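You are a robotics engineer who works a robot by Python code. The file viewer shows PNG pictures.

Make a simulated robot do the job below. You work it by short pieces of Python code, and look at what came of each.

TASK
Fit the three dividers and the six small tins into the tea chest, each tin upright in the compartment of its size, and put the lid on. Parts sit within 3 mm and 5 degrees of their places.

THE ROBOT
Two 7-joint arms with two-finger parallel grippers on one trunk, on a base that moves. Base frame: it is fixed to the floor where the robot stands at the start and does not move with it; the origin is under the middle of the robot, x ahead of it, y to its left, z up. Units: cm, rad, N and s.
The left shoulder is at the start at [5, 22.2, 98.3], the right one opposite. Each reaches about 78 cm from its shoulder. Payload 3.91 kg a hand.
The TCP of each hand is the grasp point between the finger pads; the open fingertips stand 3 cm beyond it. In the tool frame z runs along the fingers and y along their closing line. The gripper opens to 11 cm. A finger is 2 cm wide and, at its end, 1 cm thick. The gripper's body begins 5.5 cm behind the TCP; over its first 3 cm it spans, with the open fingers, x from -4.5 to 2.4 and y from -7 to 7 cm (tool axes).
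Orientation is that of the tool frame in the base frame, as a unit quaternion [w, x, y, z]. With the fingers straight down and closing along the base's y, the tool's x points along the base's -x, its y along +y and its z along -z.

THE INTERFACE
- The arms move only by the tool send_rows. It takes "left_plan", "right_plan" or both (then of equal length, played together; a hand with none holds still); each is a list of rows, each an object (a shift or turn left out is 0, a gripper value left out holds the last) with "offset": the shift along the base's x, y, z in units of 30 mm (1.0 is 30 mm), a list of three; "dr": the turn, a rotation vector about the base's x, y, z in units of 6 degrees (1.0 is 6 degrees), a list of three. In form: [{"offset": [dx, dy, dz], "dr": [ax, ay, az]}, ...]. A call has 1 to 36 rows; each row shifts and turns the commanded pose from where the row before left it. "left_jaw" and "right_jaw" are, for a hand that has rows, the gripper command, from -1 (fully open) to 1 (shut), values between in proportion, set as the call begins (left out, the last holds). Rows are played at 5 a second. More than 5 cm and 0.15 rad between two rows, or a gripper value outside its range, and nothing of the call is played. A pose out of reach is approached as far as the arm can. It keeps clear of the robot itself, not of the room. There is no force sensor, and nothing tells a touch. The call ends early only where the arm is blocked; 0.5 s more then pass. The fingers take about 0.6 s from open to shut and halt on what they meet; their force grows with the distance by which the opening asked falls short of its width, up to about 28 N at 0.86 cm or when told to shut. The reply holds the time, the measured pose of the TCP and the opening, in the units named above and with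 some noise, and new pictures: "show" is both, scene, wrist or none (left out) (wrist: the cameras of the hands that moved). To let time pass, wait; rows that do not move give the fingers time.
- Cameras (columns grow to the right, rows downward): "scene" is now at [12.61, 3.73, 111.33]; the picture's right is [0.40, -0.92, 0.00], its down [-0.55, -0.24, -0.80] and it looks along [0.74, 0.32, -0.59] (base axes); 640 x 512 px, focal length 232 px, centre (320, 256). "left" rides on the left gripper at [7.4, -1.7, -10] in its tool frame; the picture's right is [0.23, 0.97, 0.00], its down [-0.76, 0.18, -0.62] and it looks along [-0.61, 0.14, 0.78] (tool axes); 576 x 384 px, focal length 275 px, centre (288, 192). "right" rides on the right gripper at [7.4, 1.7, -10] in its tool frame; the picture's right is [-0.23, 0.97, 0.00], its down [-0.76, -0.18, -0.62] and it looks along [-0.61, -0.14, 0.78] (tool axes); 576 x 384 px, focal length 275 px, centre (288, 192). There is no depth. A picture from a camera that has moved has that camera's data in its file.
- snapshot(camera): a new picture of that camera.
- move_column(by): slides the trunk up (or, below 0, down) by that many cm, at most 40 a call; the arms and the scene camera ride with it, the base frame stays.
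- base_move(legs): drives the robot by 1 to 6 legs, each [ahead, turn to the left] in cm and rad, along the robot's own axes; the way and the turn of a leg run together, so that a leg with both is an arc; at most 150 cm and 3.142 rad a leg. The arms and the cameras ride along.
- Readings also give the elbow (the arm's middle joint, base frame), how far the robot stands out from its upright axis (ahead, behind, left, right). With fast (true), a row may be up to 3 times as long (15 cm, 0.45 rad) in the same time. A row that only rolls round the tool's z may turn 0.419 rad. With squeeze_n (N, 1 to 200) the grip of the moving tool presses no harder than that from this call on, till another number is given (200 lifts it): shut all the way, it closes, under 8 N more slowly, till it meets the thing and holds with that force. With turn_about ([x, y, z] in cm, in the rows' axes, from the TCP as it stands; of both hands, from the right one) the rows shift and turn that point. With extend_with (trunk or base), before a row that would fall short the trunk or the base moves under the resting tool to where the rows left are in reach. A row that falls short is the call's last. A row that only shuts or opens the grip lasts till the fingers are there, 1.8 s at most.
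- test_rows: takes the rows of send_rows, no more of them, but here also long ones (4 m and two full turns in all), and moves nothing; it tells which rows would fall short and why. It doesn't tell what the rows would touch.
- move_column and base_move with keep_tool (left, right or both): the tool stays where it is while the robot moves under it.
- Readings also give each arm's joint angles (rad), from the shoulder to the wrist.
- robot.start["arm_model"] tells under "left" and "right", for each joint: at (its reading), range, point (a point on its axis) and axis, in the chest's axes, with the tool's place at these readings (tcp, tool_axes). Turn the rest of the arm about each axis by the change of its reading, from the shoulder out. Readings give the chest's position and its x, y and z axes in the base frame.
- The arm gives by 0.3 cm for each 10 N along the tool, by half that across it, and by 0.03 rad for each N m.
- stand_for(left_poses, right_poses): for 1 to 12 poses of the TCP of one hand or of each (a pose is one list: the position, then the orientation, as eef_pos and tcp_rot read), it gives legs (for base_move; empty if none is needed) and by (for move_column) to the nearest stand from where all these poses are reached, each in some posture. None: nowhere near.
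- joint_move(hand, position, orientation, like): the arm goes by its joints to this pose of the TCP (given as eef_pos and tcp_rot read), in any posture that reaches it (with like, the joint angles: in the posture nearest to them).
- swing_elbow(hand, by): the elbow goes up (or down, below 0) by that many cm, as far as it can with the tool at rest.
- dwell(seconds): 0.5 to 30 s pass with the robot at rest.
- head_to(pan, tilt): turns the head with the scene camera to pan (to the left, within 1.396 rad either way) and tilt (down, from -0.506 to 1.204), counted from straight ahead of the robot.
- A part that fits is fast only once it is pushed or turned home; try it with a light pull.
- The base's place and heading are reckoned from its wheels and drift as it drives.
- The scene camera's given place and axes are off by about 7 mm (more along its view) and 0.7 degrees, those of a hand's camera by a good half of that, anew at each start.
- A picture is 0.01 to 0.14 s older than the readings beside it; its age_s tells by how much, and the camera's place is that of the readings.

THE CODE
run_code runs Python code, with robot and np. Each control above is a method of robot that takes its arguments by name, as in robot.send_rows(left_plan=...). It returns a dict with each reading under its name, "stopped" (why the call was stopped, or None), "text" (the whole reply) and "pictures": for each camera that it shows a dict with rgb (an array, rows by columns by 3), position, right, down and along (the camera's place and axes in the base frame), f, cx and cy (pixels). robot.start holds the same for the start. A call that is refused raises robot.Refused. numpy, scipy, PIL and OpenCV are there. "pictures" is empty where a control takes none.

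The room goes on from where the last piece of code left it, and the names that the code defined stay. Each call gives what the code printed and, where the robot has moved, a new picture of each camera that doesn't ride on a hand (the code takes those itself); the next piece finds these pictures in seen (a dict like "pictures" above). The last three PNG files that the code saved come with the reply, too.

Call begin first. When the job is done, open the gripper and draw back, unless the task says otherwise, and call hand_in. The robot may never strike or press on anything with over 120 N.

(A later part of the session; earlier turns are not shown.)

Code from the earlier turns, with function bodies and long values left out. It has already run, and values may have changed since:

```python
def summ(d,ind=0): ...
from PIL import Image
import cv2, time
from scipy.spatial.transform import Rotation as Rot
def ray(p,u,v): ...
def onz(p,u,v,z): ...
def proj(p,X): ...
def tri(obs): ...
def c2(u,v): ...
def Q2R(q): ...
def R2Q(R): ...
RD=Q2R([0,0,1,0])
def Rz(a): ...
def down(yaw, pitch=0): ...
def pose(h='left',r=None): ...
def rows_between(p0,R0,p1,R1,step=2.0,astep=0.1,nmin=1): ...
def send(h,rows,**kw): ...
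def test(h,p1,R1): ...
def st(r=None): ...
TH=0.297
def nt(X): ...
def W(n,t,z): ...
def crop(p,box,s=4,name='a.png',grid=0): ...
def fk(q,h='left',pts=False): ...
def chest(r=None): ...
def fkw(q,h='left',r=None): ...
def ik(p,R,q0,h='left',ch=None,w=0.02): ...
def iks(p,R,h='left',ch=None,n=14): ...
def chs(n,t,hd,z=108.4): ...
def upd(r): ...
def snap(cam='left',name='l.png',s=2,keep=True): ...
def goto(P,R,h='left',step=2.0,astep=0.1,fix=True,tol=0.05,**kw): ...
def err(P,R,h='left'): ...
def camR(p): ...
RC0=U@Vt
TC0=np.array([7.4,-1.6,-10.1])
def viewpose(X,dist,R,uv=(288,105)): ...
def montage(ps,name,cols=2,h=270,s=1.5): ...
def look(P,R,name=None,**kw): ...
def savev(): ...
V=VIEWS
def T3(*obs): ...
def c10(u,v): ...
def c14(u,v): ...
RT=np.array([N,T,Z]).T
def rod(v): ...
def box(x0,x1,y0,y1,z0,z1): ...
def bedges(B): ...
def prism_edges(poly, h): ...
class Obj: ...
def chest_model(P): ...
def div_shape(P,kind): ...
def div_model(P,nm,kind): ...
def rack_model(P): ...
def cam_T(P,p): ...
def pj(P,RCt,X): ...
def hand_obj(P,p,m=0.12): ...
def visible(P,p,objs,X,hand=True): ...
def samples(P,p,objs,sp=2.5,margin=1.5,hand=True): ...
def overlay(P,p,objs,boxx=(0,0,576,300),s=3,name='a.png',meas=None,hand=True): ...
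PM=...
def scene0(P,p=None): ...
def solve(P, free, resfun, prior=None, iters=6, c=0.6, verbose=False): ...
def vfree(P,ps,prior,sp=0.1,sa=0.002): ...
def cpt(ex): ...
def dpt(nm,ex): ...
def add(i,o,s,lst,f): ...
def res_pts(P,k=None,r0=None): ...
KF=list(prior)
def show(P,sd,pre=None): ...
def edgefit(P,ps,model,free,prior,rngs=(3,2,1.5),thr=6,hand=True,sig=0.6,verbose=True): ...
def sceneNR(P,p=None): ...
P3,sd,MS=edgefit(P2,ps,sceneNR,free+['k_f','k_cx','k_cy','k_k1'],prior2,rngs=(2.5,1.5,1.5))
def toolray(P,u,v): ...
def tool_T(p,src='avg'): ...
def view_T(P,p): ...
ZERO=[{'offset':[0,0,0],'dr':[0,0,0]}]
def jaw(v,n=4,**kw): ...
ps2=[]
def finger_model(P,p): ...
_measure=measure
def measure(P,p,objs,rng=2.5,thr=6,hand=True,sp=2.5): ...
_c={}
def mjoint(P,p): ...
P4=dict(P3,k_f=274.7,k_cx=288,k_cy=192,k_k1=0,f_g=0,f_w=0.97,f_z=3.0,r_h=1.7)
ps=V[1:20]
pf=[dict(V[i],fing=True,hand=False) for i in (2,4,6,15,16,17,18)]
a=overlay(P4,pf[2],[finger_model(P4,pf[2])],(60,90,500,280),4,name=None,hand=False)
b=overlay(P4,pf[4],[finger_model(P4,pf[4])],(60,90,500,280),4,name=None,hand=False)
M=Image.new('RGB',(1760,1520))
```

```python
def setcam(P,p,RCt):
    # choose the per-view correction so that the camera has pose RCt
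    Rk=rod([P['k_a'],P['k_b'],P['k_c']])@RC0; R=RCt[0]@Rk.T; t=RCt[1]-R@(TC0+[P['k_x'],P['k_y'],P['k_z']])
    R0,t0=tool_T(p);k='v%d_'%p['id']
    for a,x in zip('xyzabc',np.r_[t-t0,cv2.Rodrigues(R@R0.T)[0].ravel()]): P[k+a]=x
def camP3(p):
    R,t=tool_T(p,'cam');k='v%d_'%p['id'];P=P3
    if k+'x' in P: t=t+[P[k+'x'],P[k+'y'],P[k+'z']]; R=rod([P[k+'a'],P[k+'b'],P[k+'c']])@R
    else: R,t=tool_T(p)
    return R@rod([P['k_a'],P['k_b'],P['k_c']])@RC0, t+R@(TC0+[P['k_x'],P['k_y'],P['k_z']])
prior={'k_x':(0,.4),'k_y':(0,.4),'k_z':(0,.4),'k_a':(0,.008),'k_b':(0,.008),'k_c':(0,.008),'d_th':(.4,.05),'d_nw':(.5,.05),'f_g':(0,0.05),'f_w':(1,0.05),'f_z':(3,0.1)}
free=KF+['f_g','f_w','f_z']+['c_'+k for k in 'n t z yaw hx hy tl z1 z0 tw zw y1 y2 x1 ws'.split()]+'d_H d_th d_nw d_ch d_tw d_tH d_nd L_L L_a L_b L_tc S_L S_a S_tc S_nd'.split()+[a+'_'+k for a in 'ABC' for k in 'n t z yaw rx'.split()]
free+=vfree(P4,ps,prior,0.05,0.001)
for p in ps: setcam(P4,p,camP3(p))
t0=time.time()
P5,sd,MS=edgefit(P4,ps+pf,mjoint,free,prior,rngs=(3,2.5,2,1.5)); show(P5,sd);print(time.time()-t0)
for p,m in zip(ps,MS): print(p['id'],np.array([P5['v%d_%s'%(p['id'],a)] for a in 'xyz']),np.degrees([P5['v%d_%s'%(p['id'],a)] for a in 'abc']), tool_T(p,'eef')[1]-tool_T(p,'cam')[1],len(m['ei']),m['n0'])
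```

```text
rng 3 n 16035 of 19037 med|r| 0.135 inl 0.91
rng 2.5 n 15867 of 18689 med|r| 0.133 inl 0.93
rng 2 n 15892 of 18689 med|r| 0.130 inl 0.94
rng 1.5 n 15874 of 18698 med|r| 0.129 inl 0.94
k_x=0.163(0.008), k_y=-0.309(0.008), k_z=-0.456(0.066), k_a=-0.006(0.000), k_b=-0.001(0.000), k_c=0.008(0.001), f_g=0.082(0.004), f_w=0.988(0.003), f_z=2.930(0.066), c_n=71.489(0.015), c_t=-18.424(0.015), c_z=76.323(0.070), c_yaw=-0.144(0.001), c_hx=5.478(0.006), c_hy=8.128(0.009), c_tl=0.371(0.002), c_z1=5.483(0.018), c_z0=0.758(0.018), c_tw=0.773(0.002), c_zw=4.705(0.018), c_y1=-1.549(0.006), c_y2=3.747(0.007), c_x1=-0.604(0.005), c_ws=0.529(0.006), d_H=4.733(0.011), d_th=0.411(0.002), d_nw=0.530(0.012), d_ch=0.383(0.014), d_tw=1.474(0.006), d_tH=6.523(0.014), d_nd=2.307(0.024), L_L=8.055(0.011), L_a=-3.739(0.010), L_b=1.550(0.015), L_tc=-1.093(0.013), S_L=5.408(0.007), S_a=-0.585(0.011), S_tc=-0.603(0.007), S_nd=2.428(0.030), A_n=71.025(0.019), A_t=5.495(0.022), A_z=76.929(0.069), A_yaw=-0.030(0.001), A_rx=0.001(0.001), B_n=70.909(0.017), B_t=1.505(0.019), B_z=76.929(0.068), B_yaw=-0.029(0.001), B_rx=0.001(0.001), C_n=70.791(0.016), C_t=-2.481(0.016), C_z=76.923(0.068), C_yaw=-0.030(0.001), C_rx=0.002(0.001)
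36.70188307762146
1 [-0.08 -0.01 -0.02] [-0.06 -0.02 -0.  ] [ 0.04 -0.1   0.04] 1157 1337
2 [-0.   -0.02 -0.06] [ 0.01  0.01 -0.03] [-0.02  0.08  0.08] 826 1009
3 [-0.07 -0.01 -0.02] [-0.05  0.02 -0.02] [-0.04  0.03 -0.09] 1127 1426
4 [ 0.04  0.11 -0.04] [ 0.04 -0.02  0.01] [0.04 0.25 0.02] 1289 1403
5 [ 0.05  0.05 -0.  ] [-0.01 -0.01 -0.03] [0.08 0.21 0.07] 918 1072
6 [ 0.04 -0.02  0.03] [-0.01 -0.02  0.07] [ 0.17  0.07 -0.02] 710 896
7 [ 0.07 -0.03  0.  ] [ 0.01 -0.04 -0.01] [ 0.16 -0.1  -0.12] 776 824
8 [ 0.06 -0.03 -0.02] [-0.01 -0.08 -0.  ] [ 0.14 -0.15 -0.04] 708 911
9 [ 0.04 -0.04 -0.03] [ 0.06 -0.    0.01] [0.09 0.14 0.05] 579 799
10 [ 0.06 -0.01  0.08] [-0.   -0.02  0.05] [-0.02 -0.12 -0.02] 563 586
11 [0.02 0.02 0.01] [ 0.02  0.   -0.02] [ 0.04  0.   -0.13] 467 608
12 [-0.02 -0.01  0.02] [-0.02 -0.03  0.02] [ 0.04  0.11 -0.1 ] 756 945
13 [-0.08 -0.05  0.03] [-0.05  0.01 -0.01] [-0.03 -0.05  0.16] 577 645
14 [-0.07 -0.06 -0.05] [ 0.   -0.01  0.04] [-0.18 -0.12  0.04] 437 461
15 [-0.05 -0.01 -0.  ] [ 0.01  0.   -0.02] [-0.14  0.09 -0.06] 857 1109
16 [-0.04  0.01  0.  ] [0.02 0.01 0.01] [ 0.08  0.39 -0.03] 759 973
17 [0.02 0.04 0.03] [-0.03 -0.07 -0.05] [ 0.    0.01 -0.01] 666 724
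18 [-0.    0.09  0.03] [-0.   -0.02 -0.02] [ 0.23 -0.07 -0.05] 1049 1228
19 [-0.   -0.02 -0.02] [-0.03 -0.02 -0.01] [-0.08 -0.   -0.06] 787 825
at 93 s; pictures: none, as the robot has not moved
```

```python
PM={k:v for k,v in P5.items() if k[0]!='v'}
def locate(p,model=None,P=None,rngs=(3,1.5,1.2),extra=(),xprior={},sp=0.06,sa=0.001,verbose=False):
    P=dict(P or PM);pr=dict(xprior);f=vfree(P,[p],pr,sp,sa)+list(extra)
    P,sd,MS=edgefit(P,[p],model or sceneNR,f,pr,rngs=rngs,verbose=verbose)
    return P,sd,MS
def ypr(R):  # tool orientation against straight down, in the table frame: rotation vector split in yaw + tilt
    M=R@RD.as_matrix().T; yaw=np.arctan2(M[1,0]-M[0,1],M[0,0]+M[1,1]); tilt=cv2.Rodrigues(M@rod([0,0,-yaw]))[0].ravel(); return np.array([tilt[0],tilt[1],yaw])
def nudge(dp=(0,0,0),dr=(0,0,0),n=1,pad=0,**kw):
    dp=RT@np.array(dp,float);dr=RT@np.array(dr,float)
    n=max(n,int(np.ceil(np.linalg.norm(dp)/2)),int(np.ceil(np.linalg.norm(dr)/0.1)))
    return send('left',[{'offset':(dp/n/3).tolist(),'dr':(dr/n/np.radians(6)).tolist()}]*n+ZERO*pad,**kw)
jaw(0.8)
goto(W(71,-16,92),down(TH-1.715))
np.set_printoptions(precision=3)
prev=None
for dp,dr in [((0,0,0),(0,0,0)),((0,0,0),(0,0,0)),((0.05,0,0),(0,0,0)),((0.05,0,0),(0,0,0)),((0.05,0,0),(0,0,0)),((-0.05,0,0),(0,0,0)),((-0.05,0,0),(0,0,0)),((0,0.05,0),(0,0,0)),((0,0.05,0),(0,0,0)),((0,-0.1,0),(0,0,0)),((0,0,0),(0,0,0.004)),((0,0,0),(0,0,0.004)),((0,0,0),(0,0,-0.004)),((0,0,-0.3),(0,0,0)),((0,0,-0.3),(0,0,0)),((0,0,-0.3),(0,0,0)),((0,0,-1),(0,0,0)),((0,0,-1),(0,0,0))]:
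    r=nudge(dp,dr); p=snap(name=None); P,sd,MS=locate(p); R,t=view_T(P,p); Ra,ta=tool_T(p)
    print(dp,dr,'vis',t,ypr(R)*1000,'| read',ta,ypr(Ra)*1000,r['chest position'])
```

```text
(0, 0, 0) (0, 0, 0) vis [ 71.045 -15.936  92.078] [    2.115    -1.948 -1716.578] | read [ 70.856 -15.958  92.1  ] [    2.707    -1.154 -1716.233] [35.15, 3.34, 112.91]
(0, 0, 0) (0, 0, 0) vis [ 71.048 -15.941  92.088] [    2.137    -1.939 -1715.899] | read [ 70.861 -15.969  92.12 ] [    2.732    -1.166 -1715.806] [35.15, 3.33, 112.91]
(0.05, 0, 0) (0, 0, 0) vis [ 71.044 -15.944  92.092] [    2.183    -1.992 -1715.778] | read [ 70.852 -15.966  92.12 ] [    2.756    -1.149 -1715.764] [35.15, 3.33, 112.91]
(0.05, 0, 0) (0, 0, 0) vis [ 71.155 -16.039  92.091] [    1.388    -1.292 -1716.26 ] | read [ 71.052 -16.116  92.093] [    1.596    -0.551 -1716.721] [35.16, 3.33, 112.91]
(0.05, 0, 0) (0, 0, 0) vis [ 71.148 -16.043  92.094] [    1.29     -1.286 -1716.286] | read [ 71.043 -16.114  92.094] [    1.516    -0.581 -1716.667] [35.15, 3.34, 112.91]
(-0.05, 0, 0) (0, 0, 0) vis [ 71.145 -16.042  92.093] [    1.266    -1.301 -1716.359] | read [ 71.044 -16.114  92.094] [    1.518    -0.606 -1716.667] [35.15, 3.34, 112.91]
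(-0.05, 0, 0) (0, 0, 0) vis [ 71.065 -16.034  92.093] [    1.605    -1.402 -1715.432] | read [ 71.007 -15.96   92.028] [    2.286    -0.837 -1715.346] [35.15, 3.33, 112.91]
(0, 0.05, 0) (0, 0, 0) vis [ 71.039 -15.952  92.091] [    2.316    -2.16  -1716.433] | read [ 70.891 -15.993  92.059] [    2.939    -1.442 -1716.672] [35.15, 3.34, 112.91]
(0, 0.05, 0) (0, 0, 0) vis [ 71.038 -15.946  92.091] [    2.373    -2.011 -1716.475] | read [ 70.895 -15.994  92.059] [    2.964    -1.379 -1716.724] [35.15, 3.33, 112.91]
(0, -0.1, 0) (0, 0, 0) vis [ 71.05  -16.029  92.092] [    1.953    -2.096 -1715.527] | read [ 70.936 -16.075  92.103] [    2.353    -1.664 -1714.796] [35.15, 3.33, 112.91]
(0, 0, 0) (0, 0, 0.004) vis [ 71.05  -16.036  92.093] [    1.987    -2.125 -1715.471] | read [ 70.937 -16.076  92.104] [    2.282    -1.697 -1714.836] [35.15, 3.34, 112.91]
(0, 0, 0) (0, 0, 0.004) vis [ 71.049 -16.041  92.097] [    1.995    -1.701 -1712.334] | read [ 70.952 -16.076  92.104] [    2.276    -1.185 -1709.875] [35.15, 3.34, 112.91]
(0, 0, 0) (0, 0, -0.004) vis [ 71.054 -16.039  92.096] [    1.881    -1.793 -1707.159] | read [ 70.955 -16.074  92.104] [    2.298    -1.186 -1708.143] [35.15, 3.33, 112.91]
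(0, 0, -0.3) (0, 0, 0) vis [ 71.157 -15.932  91.777] [    1.267    -0.326 -1707.509] | read [ 71.015 -16.023  91.779] [    1.594     0.651 -1707.935] [35.16, 3.34, 112.91]
(0, 0, -0.3) (0, 0, 0) vis [ 71.15  -15.936  91.465] [    1.619    -0.775 -1707.04 ] | read [ 71.112 -15.909  91.473] [    2.481    -0.325 -1707.527] [35.16, 3.34, 112.91]
(0, 0, -0.3) (0, 0, 0) vis [ 71.153 -15.935  91.144] [    1.853    -1.209 -1707.051] | read [ 71.127 -15.817  91.129] [    2.852    -0.731 -1707.337] [35.16, 3.34, 112.91]
(0, 0, -1) (0, 0, 0) vis [ 71.033 -15.937  90.214] [    2.159    -1.518 -1707.615] | read [ 70.85  -15.955  90.22 ] [    2.725    -0.596 -1707.889] [35.15, 3.33, 112.91]
(0, 0, -1) (0, 0, 0) vis [ 71.07  -15.933  89.212] [    1.053    -2.057 -1707.278] | read [ 70.976 -15.866  89.227] [    1.935    -1.546 -1707.443] [35.15, 3.33, 112.91]
at 105 s; pictures: scene
```

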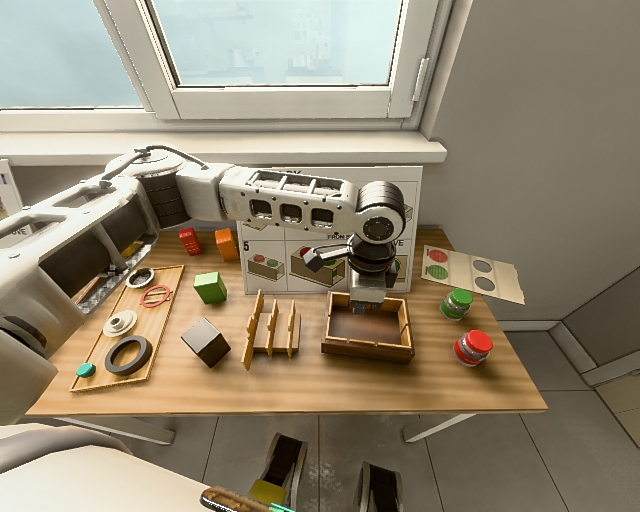

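```python
RDm=RD.as_matrix()
def Rt_(yaw,tilt=(0,0)): return rod([tilt[0],tilt[1],0])@rod([0,0,yaw])@RDm
def tpose():
    p,R=pose(); return RT.T@R.as_matrix(),RT.T@p
def move(t,R,step=2.0,astep=0.1,pad=0,**kw):
    p0,R0=pose()
    return send('left',rows_between(p0,R0,RT@np.array(t,float),Rot.from_matrix(RT@R),step,astep)+ZERO*pad,**kw)
def w2j(w): return float(np.clip(1-2*w/11.0,-1,1))
def vis(model=None,P=None,**kw):
    p=snap(name=None); P,sd,MS=locate(p,model,P,**kw); R,t=view_T(P,p); return p,P,R,t
def servo(tg,Rg,model=None,tol=0.05,atol=0.004,n=6,w=(1,1,0.5),gain=1.0,verbose=True):
    for i in range(n):
        p,P,R,t=vis(model); e=np.array(tg)-t; er=cv2.Rodrigues(Rg@R.T)[0].ravel()
        if verbose: print('  err',e,er*1000)
        if (np.abs(e)*w).max()<tol and np.abs(er).max()<atol: break
        if i<n-1: nudge(e*gain,er*gain,pad=1)
    return p,P,R,t
for nm,obs in dict(blk1=[(12,(1560-864)/1.5,(558-405)/1.5),(15,698/1.5,237/1.5)],blk2=[(12,(1484-864)/1.5,(484-405)/1.5),(15,668/1.5,180/1.5)],blk3=[(12,(1436-864)/1.5,(481-405)/1.5),(15,628/1.5,140/1.5)]).items(): T3(*obs)
oA=div_model(PM,'A','L')
gA=oA.R@np.array([-1.8,0,2.5+2.93])+oA.t; print(gA)
move((71,-10,94),Rt_(-1.2)); move(gA+[0,0,9],Rt_(PM['A_yaw'])); jaw(w2j(2.0))
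move(gA+[0,0,5],Rt_(PM['A_yaw']),pad=1)
p,P,R,t=servo(gA+[0,0,5],Rt_(PM['A_yaw']),tol=0.07)
overlay(P,p,scene0(P)); st()
```

```text
[71.023 14.828 83.06 ] [[-2.0, 0.7], [1.5, -0.1]]
[67.817 10.303 83.054] [[-0.3, 0.2], [0.2, -0.1]]
[67.775 10.603 75.75 ] [[-0.9, 0.6], [0.8, -0.3]]
[69.225  5.543 82.359]
  err [-0.059  0.247  0.073] [-2.318 -0.952 -0.749]
  err [ 0.048  0.006 -0.029] [-1.06   7.745 -1.073]
  err [0.018 0.002 0.076] [-1.876 -1.617  7.232]
  err [ 0.022 -0.012  0.059] [ 6.72  -0.77  -1.087]
  err [ 0.009  0.03  -0.042] [-1.587 -2.166 -0.901]
time 113.5; left_eef_pos [64.57, 25.62, 87.34]; left_tcp_rot [-0.002, -0.134, 0.991, 0.001]; left_grip_width 2.01; left_joint angles [1.295, 1.112, -1.562, 2.358, 1.316, -1.492, 1.494]; left_elbow [53.25, 51.62, 109.53]; robot x, y, heading [34.97, 3.15, 0.033]; chest position [35.11, 3.26, 113.15];
at 114 s; pictures: scene, a.png
```

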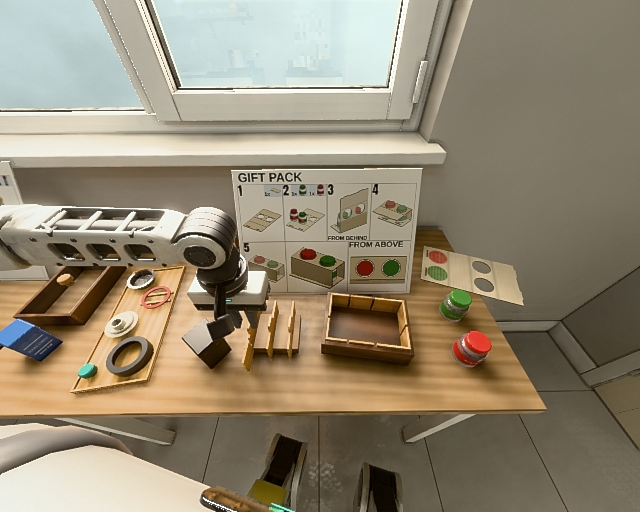

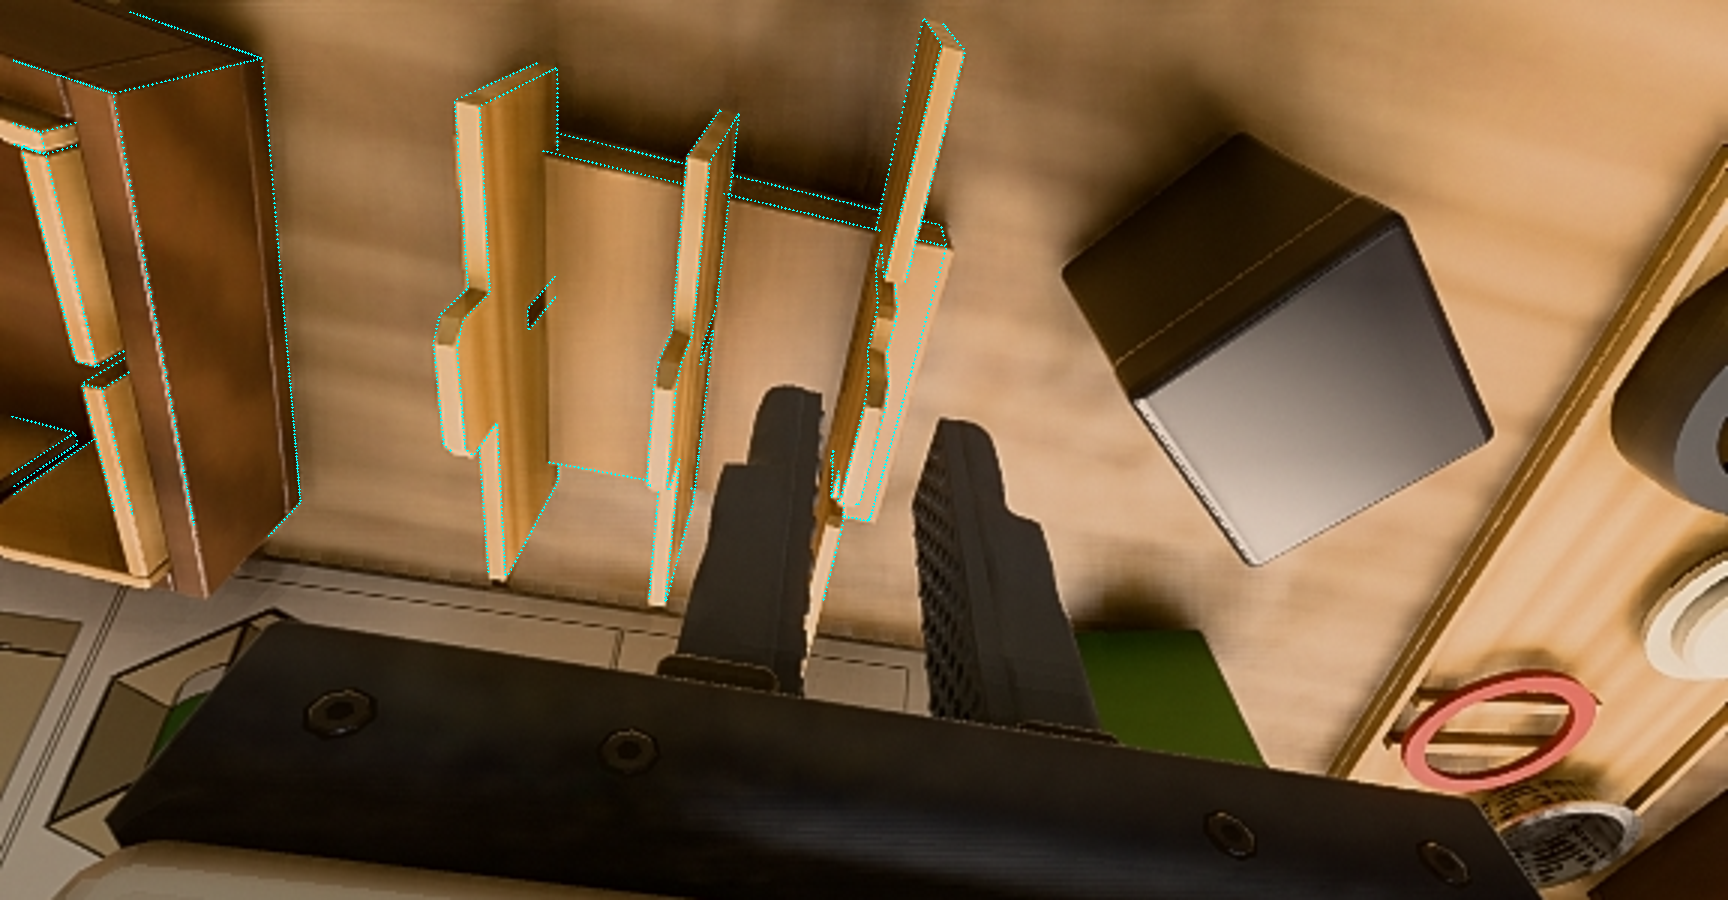

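```python
nudge((0,0,-5),n=5,pad=1)
p,P,R,t=servo(gA,Rt_(PM['A_yaw']),tol=0.06,atol=0.005)
overlay(P,p,scene0(P),name='a.png')
print(jaw(1.0,n=6))
p,P,R,t=vis(); print(t,ypr(R))
overlay(P,p,scene0(P),name='b.png'); st()
```

```text
err [ 0.054 -0.056  0.058] [-1.39  -1.883 -1.368]
0.34
[69.201  5.572 82.226] [ 0.001  0.002 -0.029]
time 116.9; left_eef_pos [64.5, 25.57, 82.29]; left_tcp_rot [-0.002, -0.134, 0.991, 0.001]; left_grip_width 0.34; left_joint angles [1.175, 1.084, -1.63, 2.29, 1.159, -1.395, 1.485]; left_elbow [52.97, 51.37, 107.03]; robot x, y, heading [34.97, 3.15, 0.033]; chest position [35.1, 3.26, 113.15];
at 117 s; pictures: scene, a.png, b.png
```

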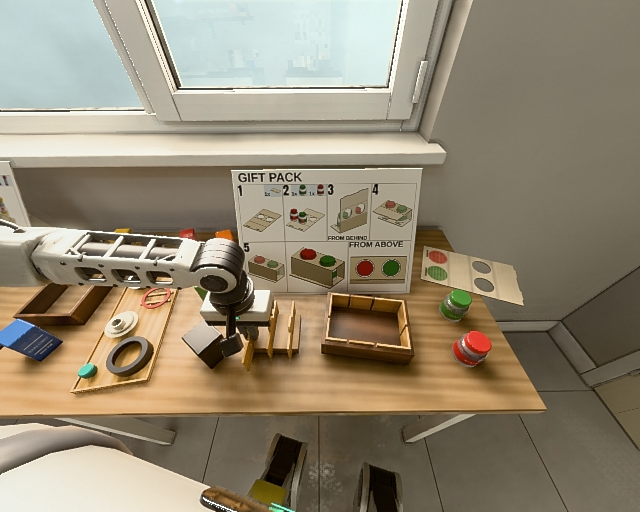

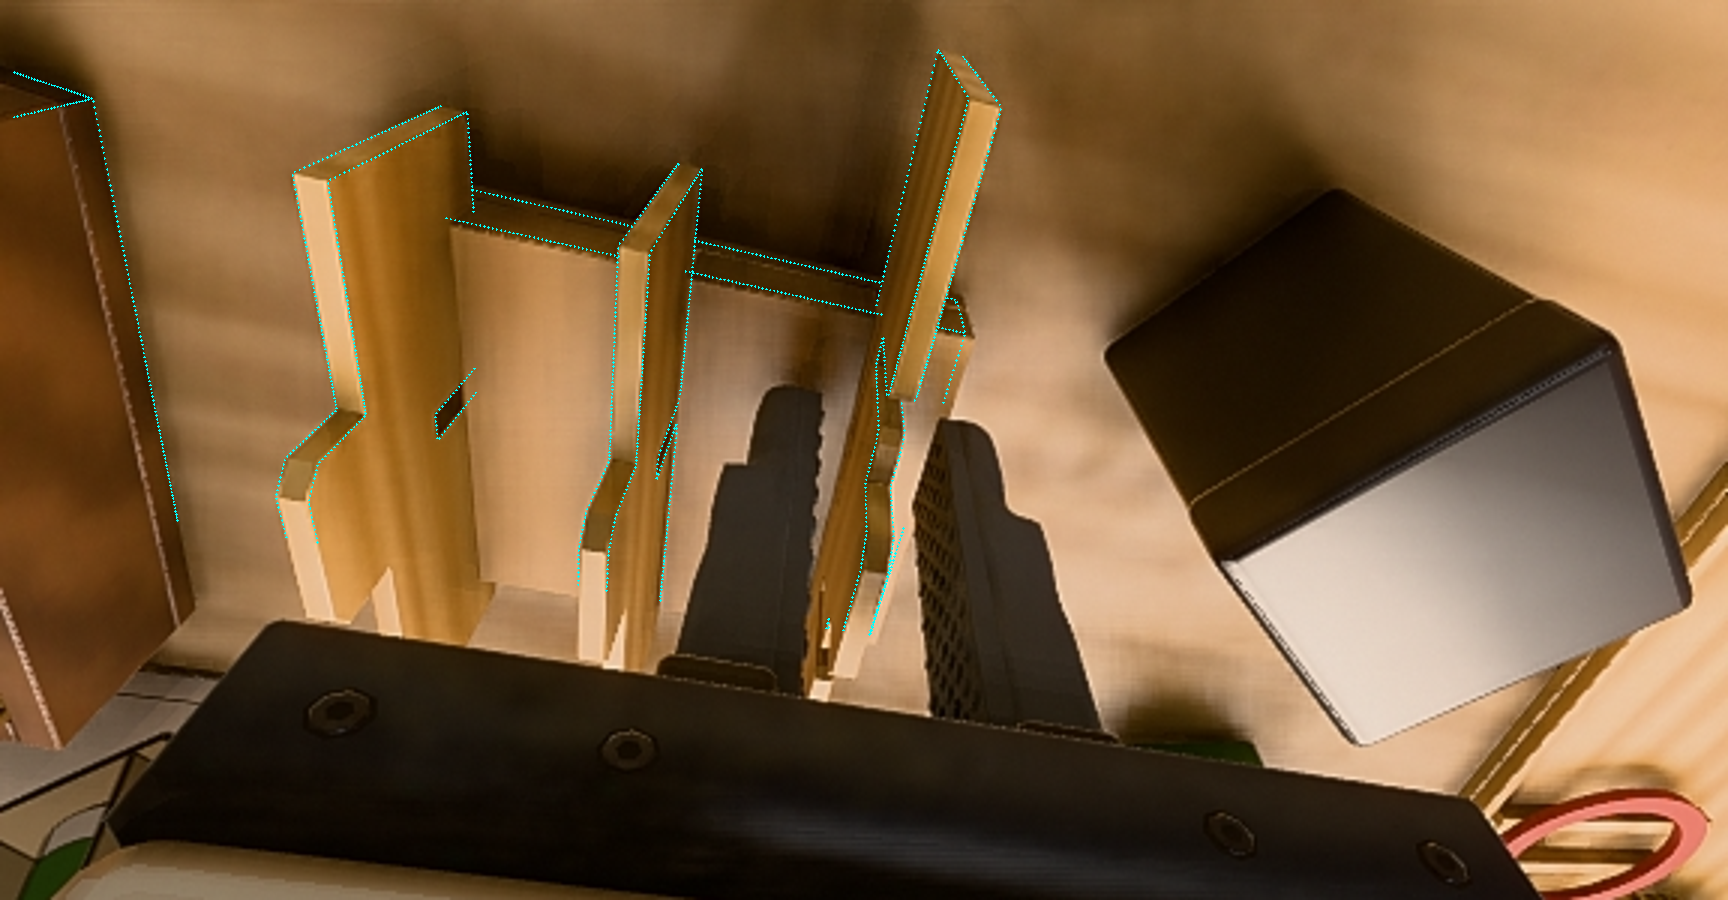

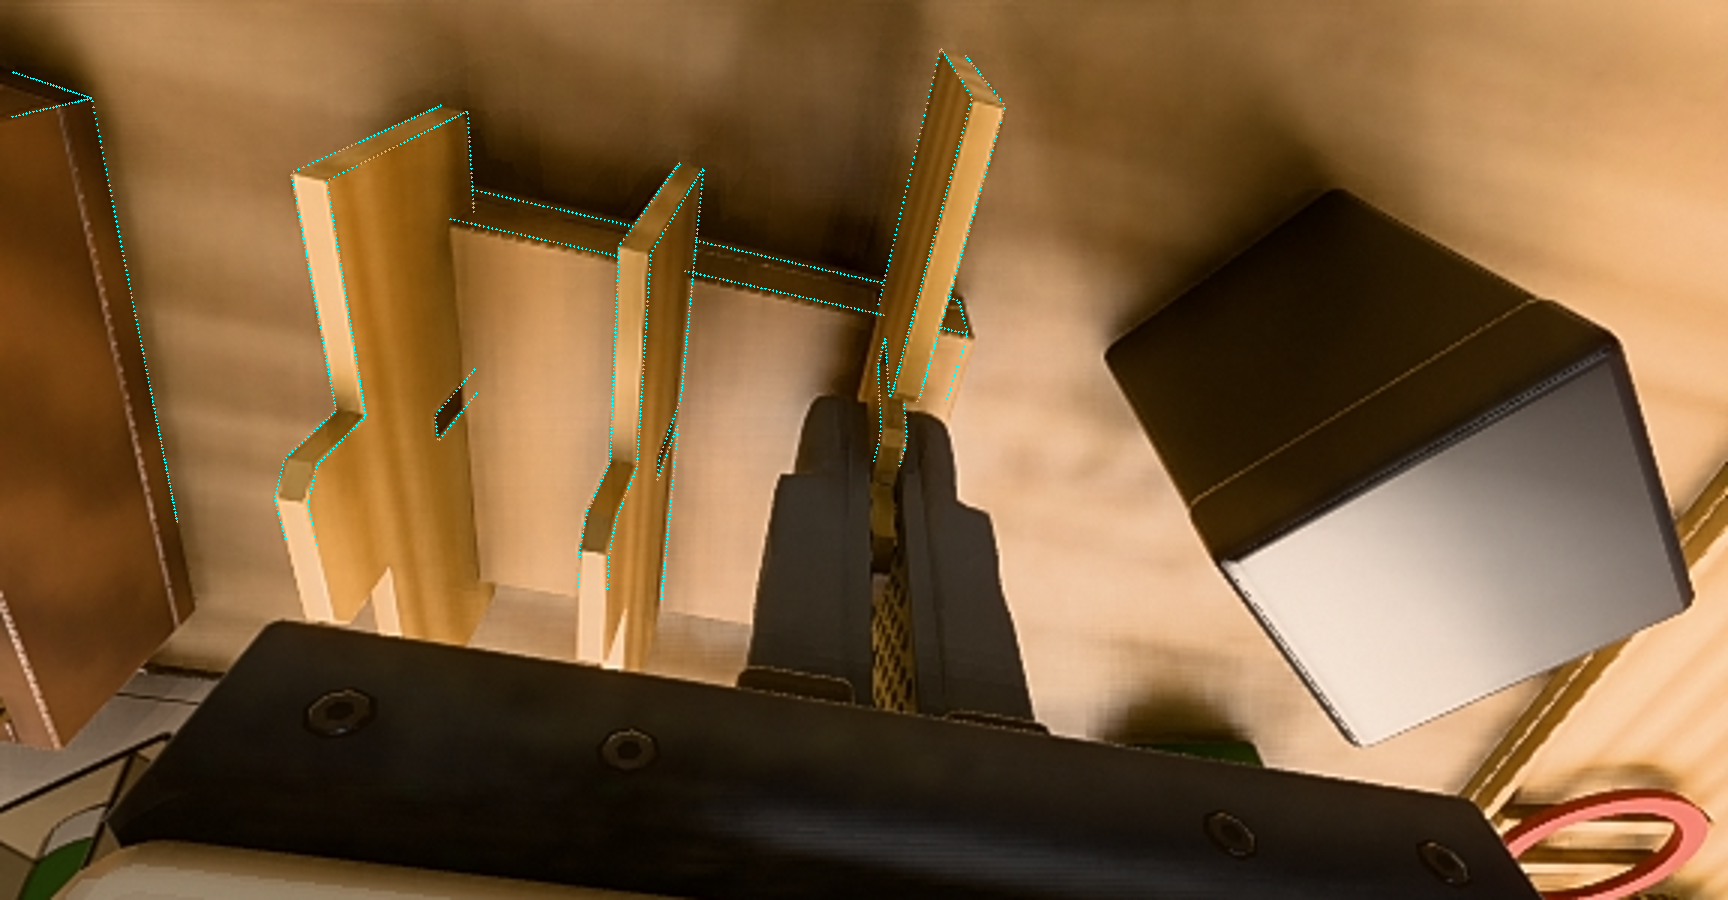

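```python
def held_obj(P,p,B,E,R0=RDm):
    R,t=view_T(P,p); Rh=rod([P['h_a'],P['h_b'],P['h_c']])@R0
    return Obj(R@Rh,t+R@np.array([P['h_x'],P['h_y'],P['h_z']]),B,E)
HF=['h_x','h_y','h_z','h_a','h_b','h_c']
def sethold(P,p,o,R0=RDm):
    R,t=view_T(P,p); x=R.T@(o.t-t); rv=cv2.Rodrigues(R.T@o.R@R0.T)[0].ravel()
    return dict(zip(HF,np.r_[x,rv]))
Pa,sd,MS=locate(p,extra=['A_n','A_t','A_z','A_yaw','A_rx','A_ry'],xprior={'A_z':(PM['A_z'],0.03),'A_ry':(0,0.003),'A_rx':(0,0.005),'A_n':(PM['A_n'],0.05)}); show(Pa,sd)
H0=sethold(Pa,p,div_model(Pa,'A','L')); print(H0)
nudge((0,0,2.5),n=5); nudge((0,0,7),n=4,pad=1); st()
PM.update(H0)
def mk(static,kind):
    def m(P,p):
        o=static(P); B,E=div_shape(P,kind); return o+[held_obj(P,p,B,E)]
    m.perview=True; return m
def st1(P):
    r=rack_model(P); r.E=r.E[:0]; return [chest_model(P),div_model(P,'B','S'),div_model(P,'C','S'),r]
mA=mk(st1,'L')
def hprior(H,s=(0.1,0.03,0.1,0.004,0.01,0.003)): return {k:(H[k],x) for k,x in zip(HF,s)}
p,P,R,t=vis(mA,extra=HF,xprior=hprior(H0)); print({k:round(P[k],4) for k in HF})
overlay(P,p,mA(P,p))
```

```text
A_n=71.014(0.015), A_t=5.587(0.014), A_z=76.923(0.029), A_yaw=-0.027(0.002), A_rx=0.000(0.002), A_ry=-0.001(0.003)
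{'h_x': np.float64(-1.8674805571685584), 'h_y': np.float64(0.011828304101195715), 'h_z': np.float64(5.389307924841192), 'h_a': np.float64(0.0011014277457217518), 'h_b': np.float64(-0.002665650671228294), 'h_c': np.float64(-0.0017658272294881977)}
time 119.6; left_eef_pos [64.57, 25.54, 91.83]; left_tcp_rot [-0.002, -0.134, 0.991, 0.001]; left_grip_width 0.34; left_joint angles [1.389, 1.124, -1.48, 2.388, 1.466, -1.58, 1.496]; left_elbow [53.19, 52.23, 111.04]; robot x, y, heading [34.97, 3.15, 0.033]; chest position [35.23, 3.27, 113.48]; 
{'h_x': np.float64(-1.8838), 'h_y': np.float64(0.0168), 'h_z': np.float64(5.4023), 'h_a': np.float64(0.0008), 'h_b': np.float64(-0.0022), 'h_c': np.float64(-0.0012)}
at 120 s; pictures: scene, a.png
```

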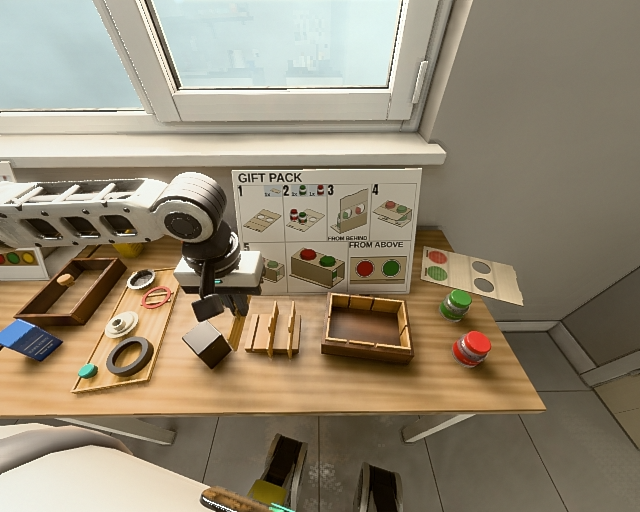

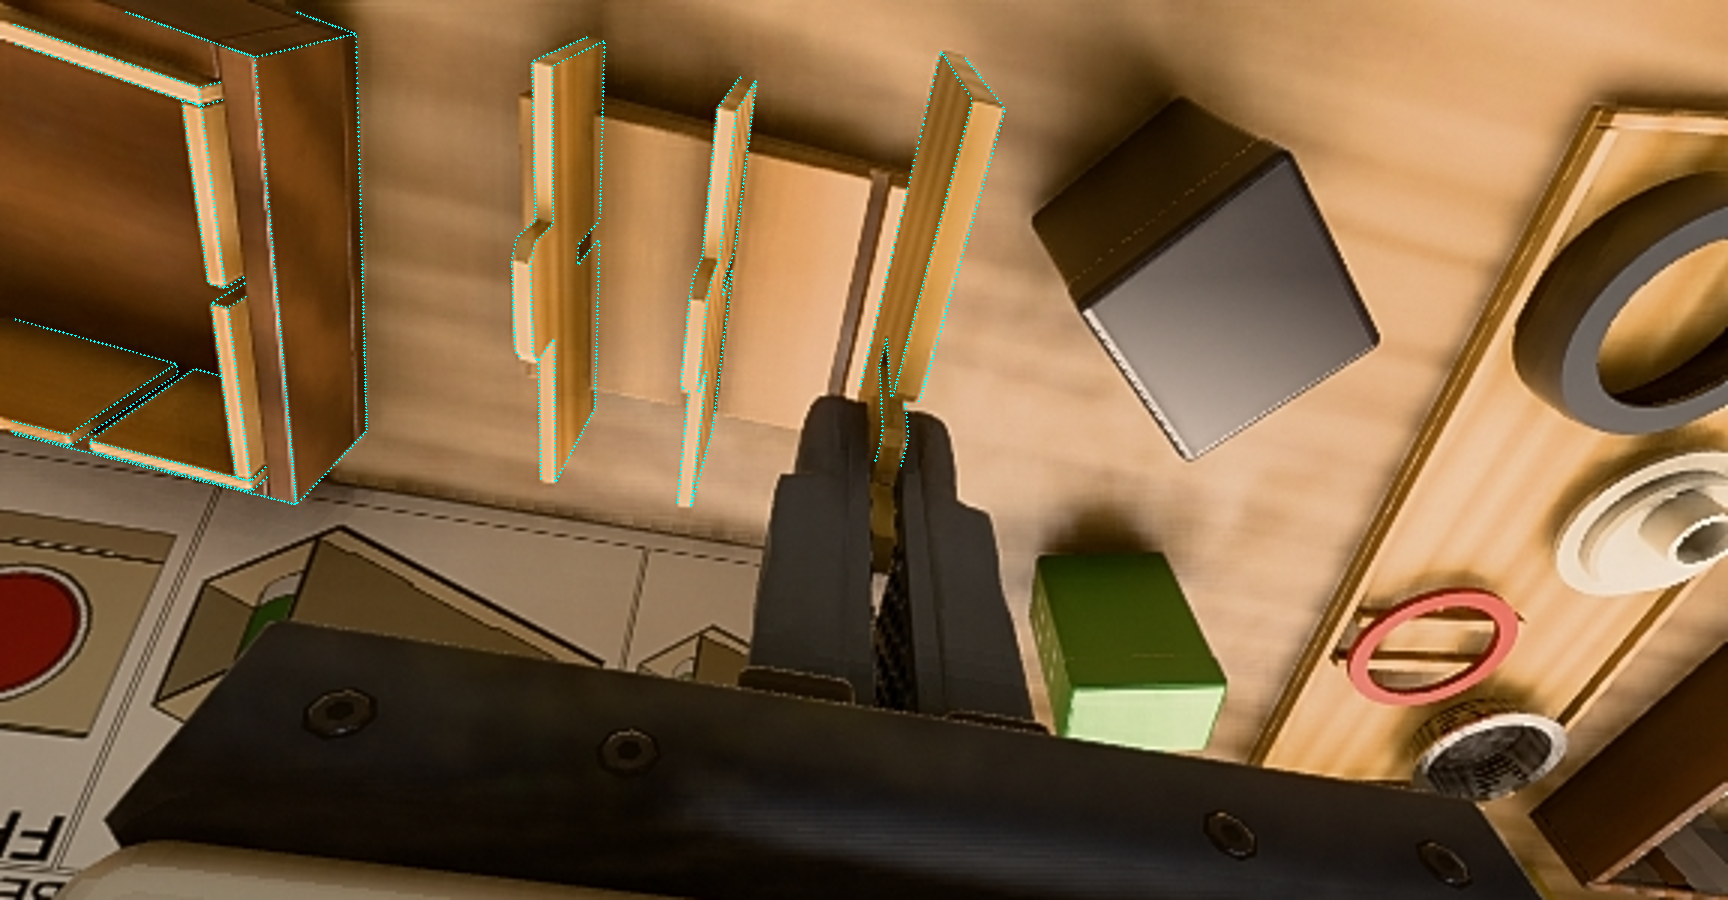

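```python
HA={k:float(P[k]) for k in HF}; PM.update(HA)
def chestT(P): return rod([0,0,P['c_yaw']]),np.array([P['c_n'],P['c_t'],P['c_z']])
def tgt(P,xyz,yaw):
    Rc,tc=chestT(P); return Rc@rod([0,0,yaw]),tc+Rc@np.array(xyz,float)
def tool_for(P,Ro,to,R0=RDm):
    Rh=rod([P['h_a'],P['h_b'],P['h_c']])@R0; R=Ro@Rh.T; return to-R@np.array([P['h_x'],P['h_y'],P['h_z']]),R
def relerr(o,Ro,to): return Ro.T@(o.t-to),cv2.Rodrigues(Ro.T@o.R)[0].ravel()
zin=PM['c_z1']
Ro,to=tgt(PM,(PM['c_x1'],0,zin+1.0),-np.pi/2); tg,Rg=tool_for(PM,Ro,to); print(tg,ypr(Rg))
move([tg[0],tg[1],92],Rg,step=1.5,astep=0.08); move(tg,Rg,step=1,pad=1)
def obs(model,Ro,to,L,H=None,name=None,**kw):
    p,P,R,t=vis(model,extra=HF,xprior=hprior(H or PM,(0.05,0.02,0.05,0.002,0.005,0.002)),**kw)
    o=model(P,p)[-1]; e,er=relerr(o,Ro,to)
    print('  obj err',e,'mrad',er*1000,'ends y: %.3f %.3f z: %.3f %.3f'%(e[1]-er[2]*L,e[1]+er[2]*L,e[2]+er[1]*L,e[2]-er[1]*L),'hold',np.array([P[k]-PM[k] for k in HF]))
    if name: overlay(P,p,model(P,p),name=name)
    return p,P,e,er
p,P,e,er=obs(mA,Ro,to,8.05,name='a.png'); st()
```

```text
[ 71.141 -16.482  88.212] [ 0.002 -0.001 -1.716]
  obj err [ 0.016  0.028 -0.034] mrad [-3.227  0.567 -0.359] ends y: 0.031 0.025 z: -0.029 -0.038 hold [ 0.014 -0.004  0.025  0.001 -0.001  0.   ]
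time 125.8; left_eef_pos [72.92, 5.03, 88.16]; left_tcp_rot [-0.002, 0.651, 0.759, 0.0]; left_grip_width 0.34; left_joint angles [1.407, 0.297, -1.593, 1.787, 1.405, -1.539, 0.045]; left_elbow [68.01, 33.17, 108.46]; robot x, y, heading [34.97, 3.16, 0.033]; chest position [35.26, 3.28, 113.27];
at 126 s; pictures: scene, a.png
```

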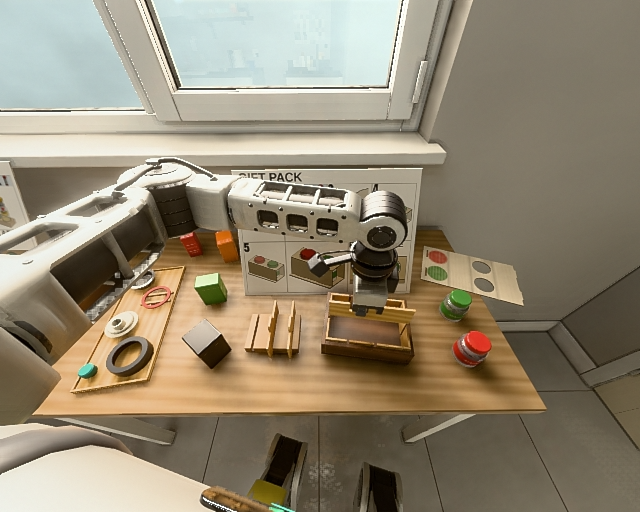

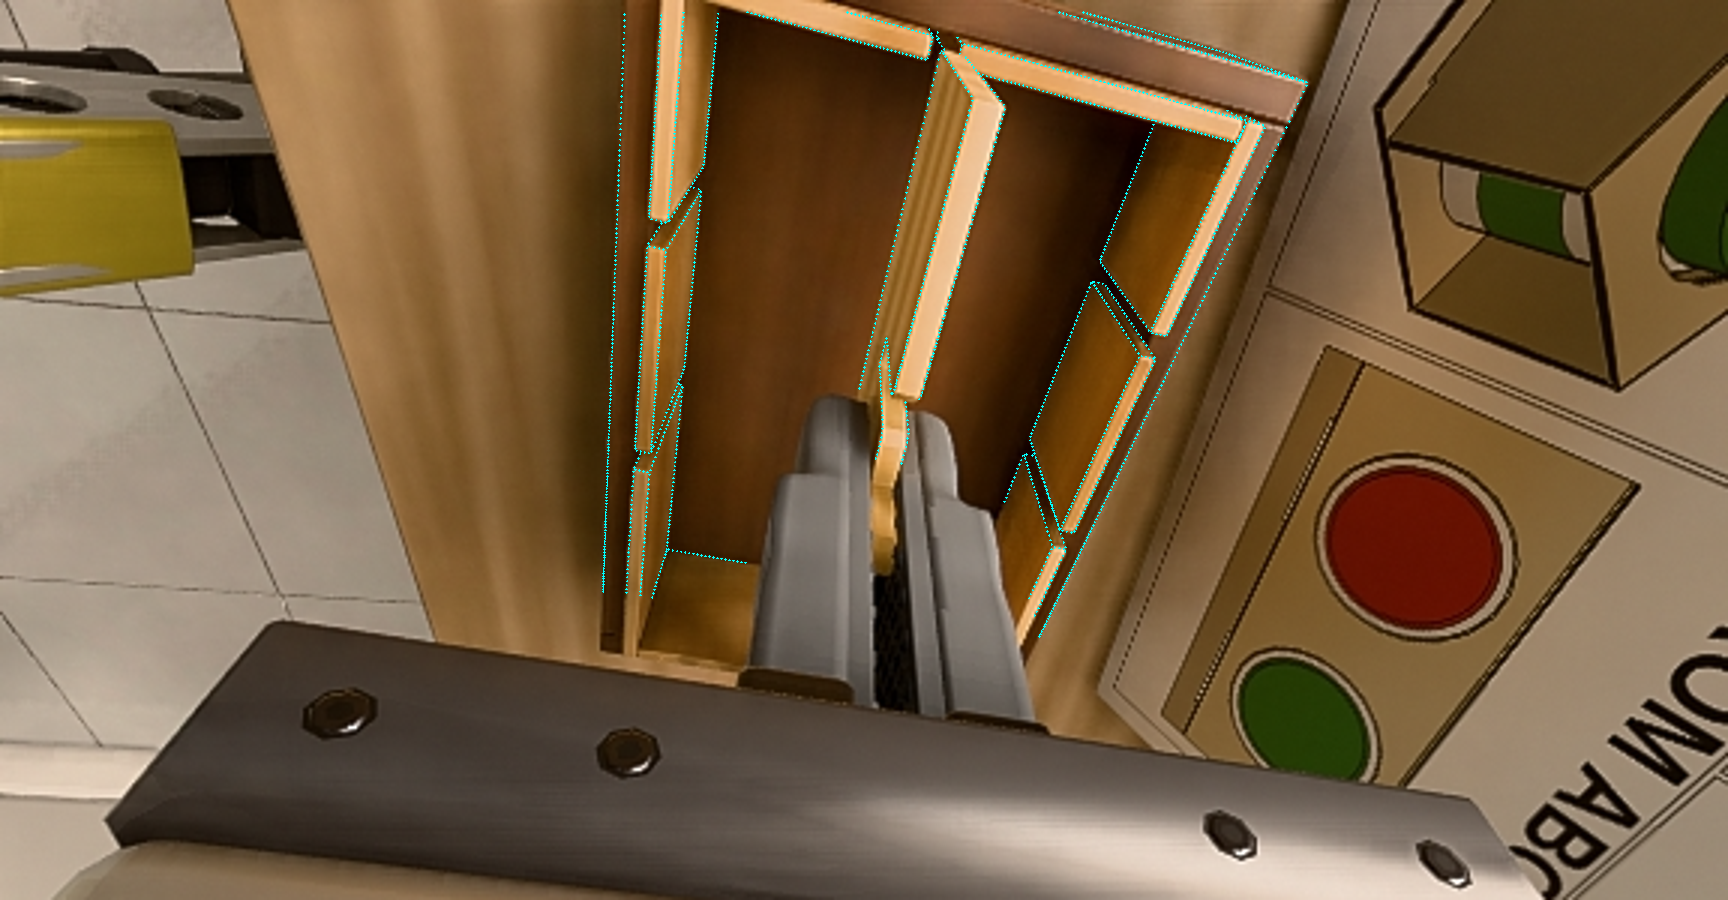

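```python
def align(model,Ro,to,L,tol=(0.05,0.03,0.08),n=8,g=0.8,name='a.png',rot=True,**kw):
    for i in range(n):
        p,P,e,er=obs(model,Ro,to,L,**kw)
        if abs(e[0])<tol[0] and abs(e[1])+abs(er[2])*L<tol[1] and abs(e[2])<tol[2]: break
        if i==n-1: print('not within tolerance'); break
        dr=np.where(np.abs(er)>np.array([0.0055,0.0055,0.0042]),-er*0.6,0) if rot else np.zeros(3)
        nudge(-g*(Ro@e),Ro@dr,pad=1)
    if name: overlay(P,p,model(P,p),name=name)
    return p,P,e,er
nudge((0,0,-0.82),n=2,pad=1)
Ro,to=tgt(PM,(PM['c_x1'],0,zin+0.15),-np.pi/2)
p,P,e,er=align(mA,Ro,to,8.05,tol=(0.06,0.04,0.08))
```

```text
obj err [ 0.039  0.07  -0.051] mrad [-2.503 -1.447  0.009] ends y: 0.070 0.071 z: -0.063 -0.039 hold [ 0.012 -0.004  0.027  0.    -0.001  0.   ]
  obj err [-0.009  0.002 -0.01 ] mrad [-2.926 -1.244 -0.115] ends y: 0.003 0.001 z: -0.020 0.000 hold [ 0.01  -0.003  0.028  0.    -0.001  0.001]
at 128 s; pictures: scene, a.png
```

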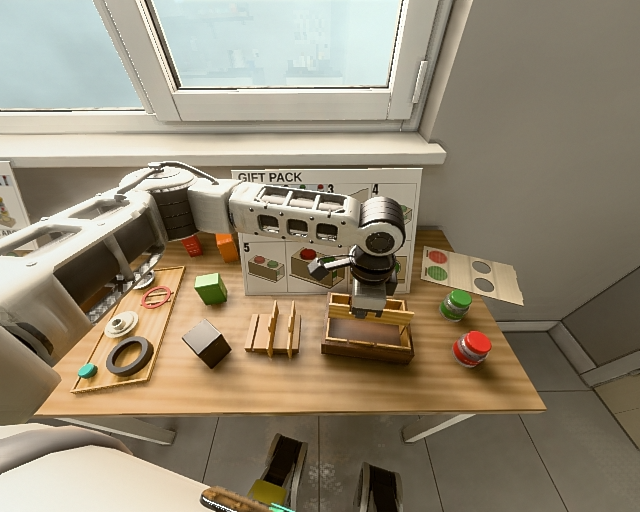

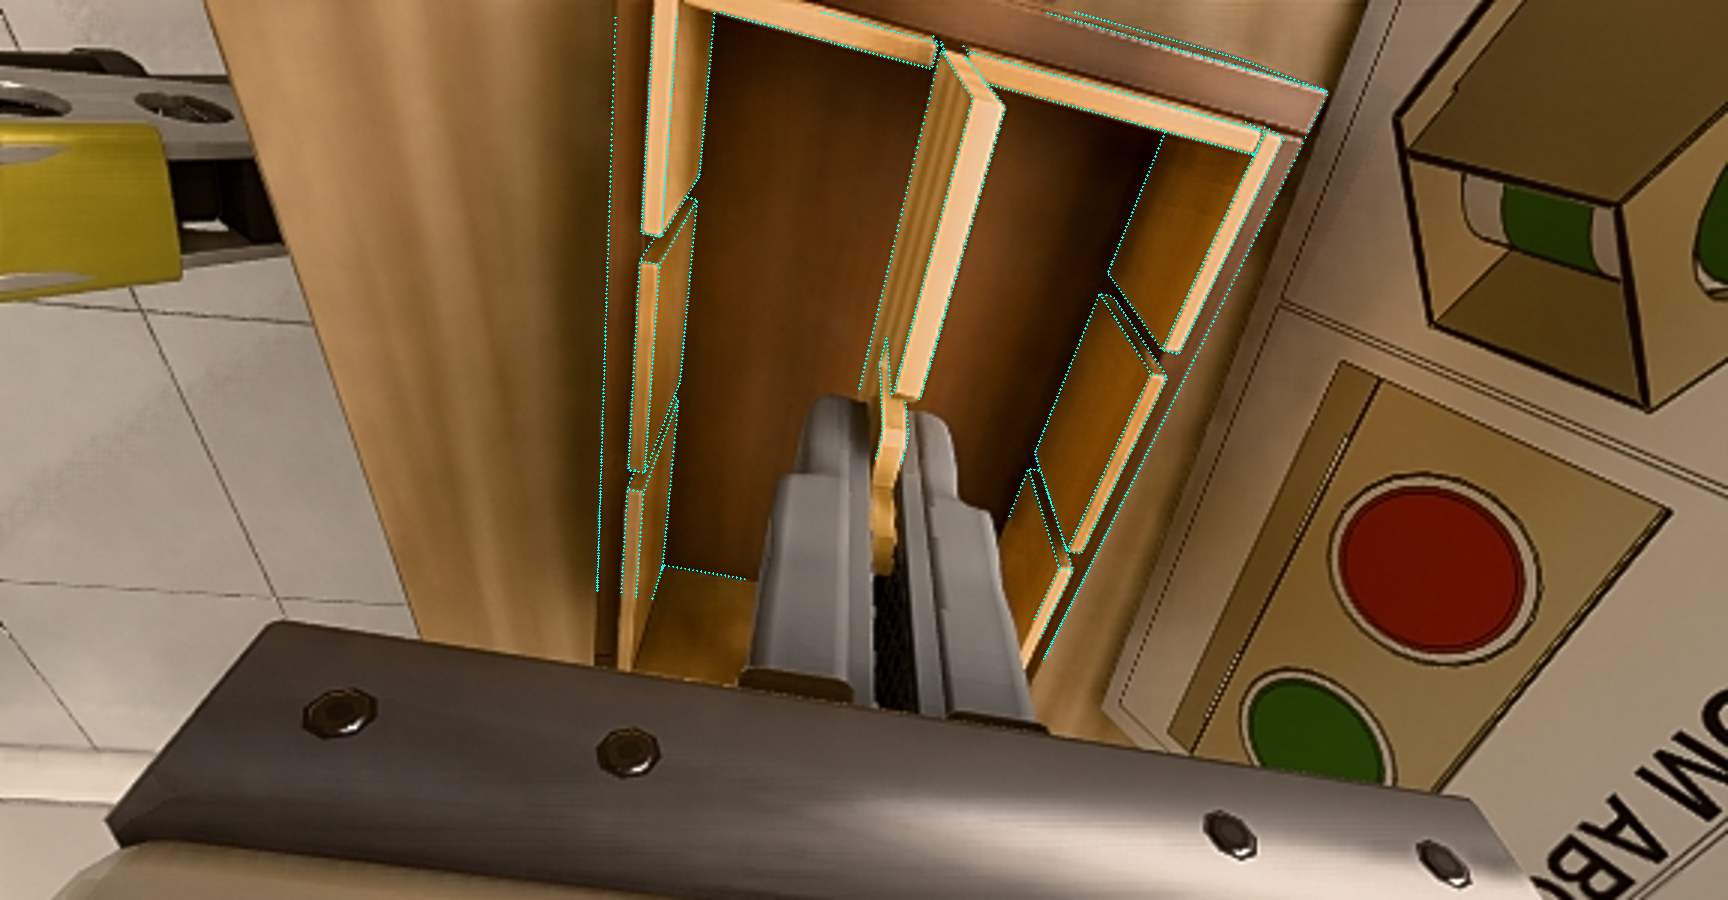

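```python
zc=zin+0.15
def stepdown(model,xy,yaw,L,dz,corr=None,name=None,**kw):
    global zc
    zc-=dz; Ro,to=tgt(PM,(xy[0],xy[1],zc),yaw)
    d=np.array([0,0,-dz])+(0 if corr is None else Ro@np.array([corr[0],corr[1],0]))
    nudge(d,n=max(1,int(np.ceil(dz/0.3))),pad=1); print('z over floor %.2f'%(zc-PM['c_z0']),end='')
    return obs(model,Ro,to,L,name=name,**kw)
p,P,e,er=stepdown(mA,(PM['c_x1'],0),-np.pi/2,8.05,0.3)
if e[2]<0.1: p,P,e,er=stepdown(mA,(PM['c_x1'],0),-np.pi/2,8.05,0.3,corr=-0.6*e,name='a.png')
```

```text
z over floor 4.57  obj err [0.017 0.007 0.037] mrad [-2.777 -0.352  0.176] ends y: 0.005 0.008 z: 0.034 0.040 hold [ 0.01  -0.003  0.029  0.    -0.001  0.001]
z over floor 4.27  obj err [-0.003 -0.004 -0.012] mrad [-3.487 -0.28  -0.324] ends y: -0.001 -0.006 z: -0.014 -0.010 hold [ 0.012 -0.003  0.028  0.    -0.001  0.   ]
at 129 s; pictures: scene, a.png
```

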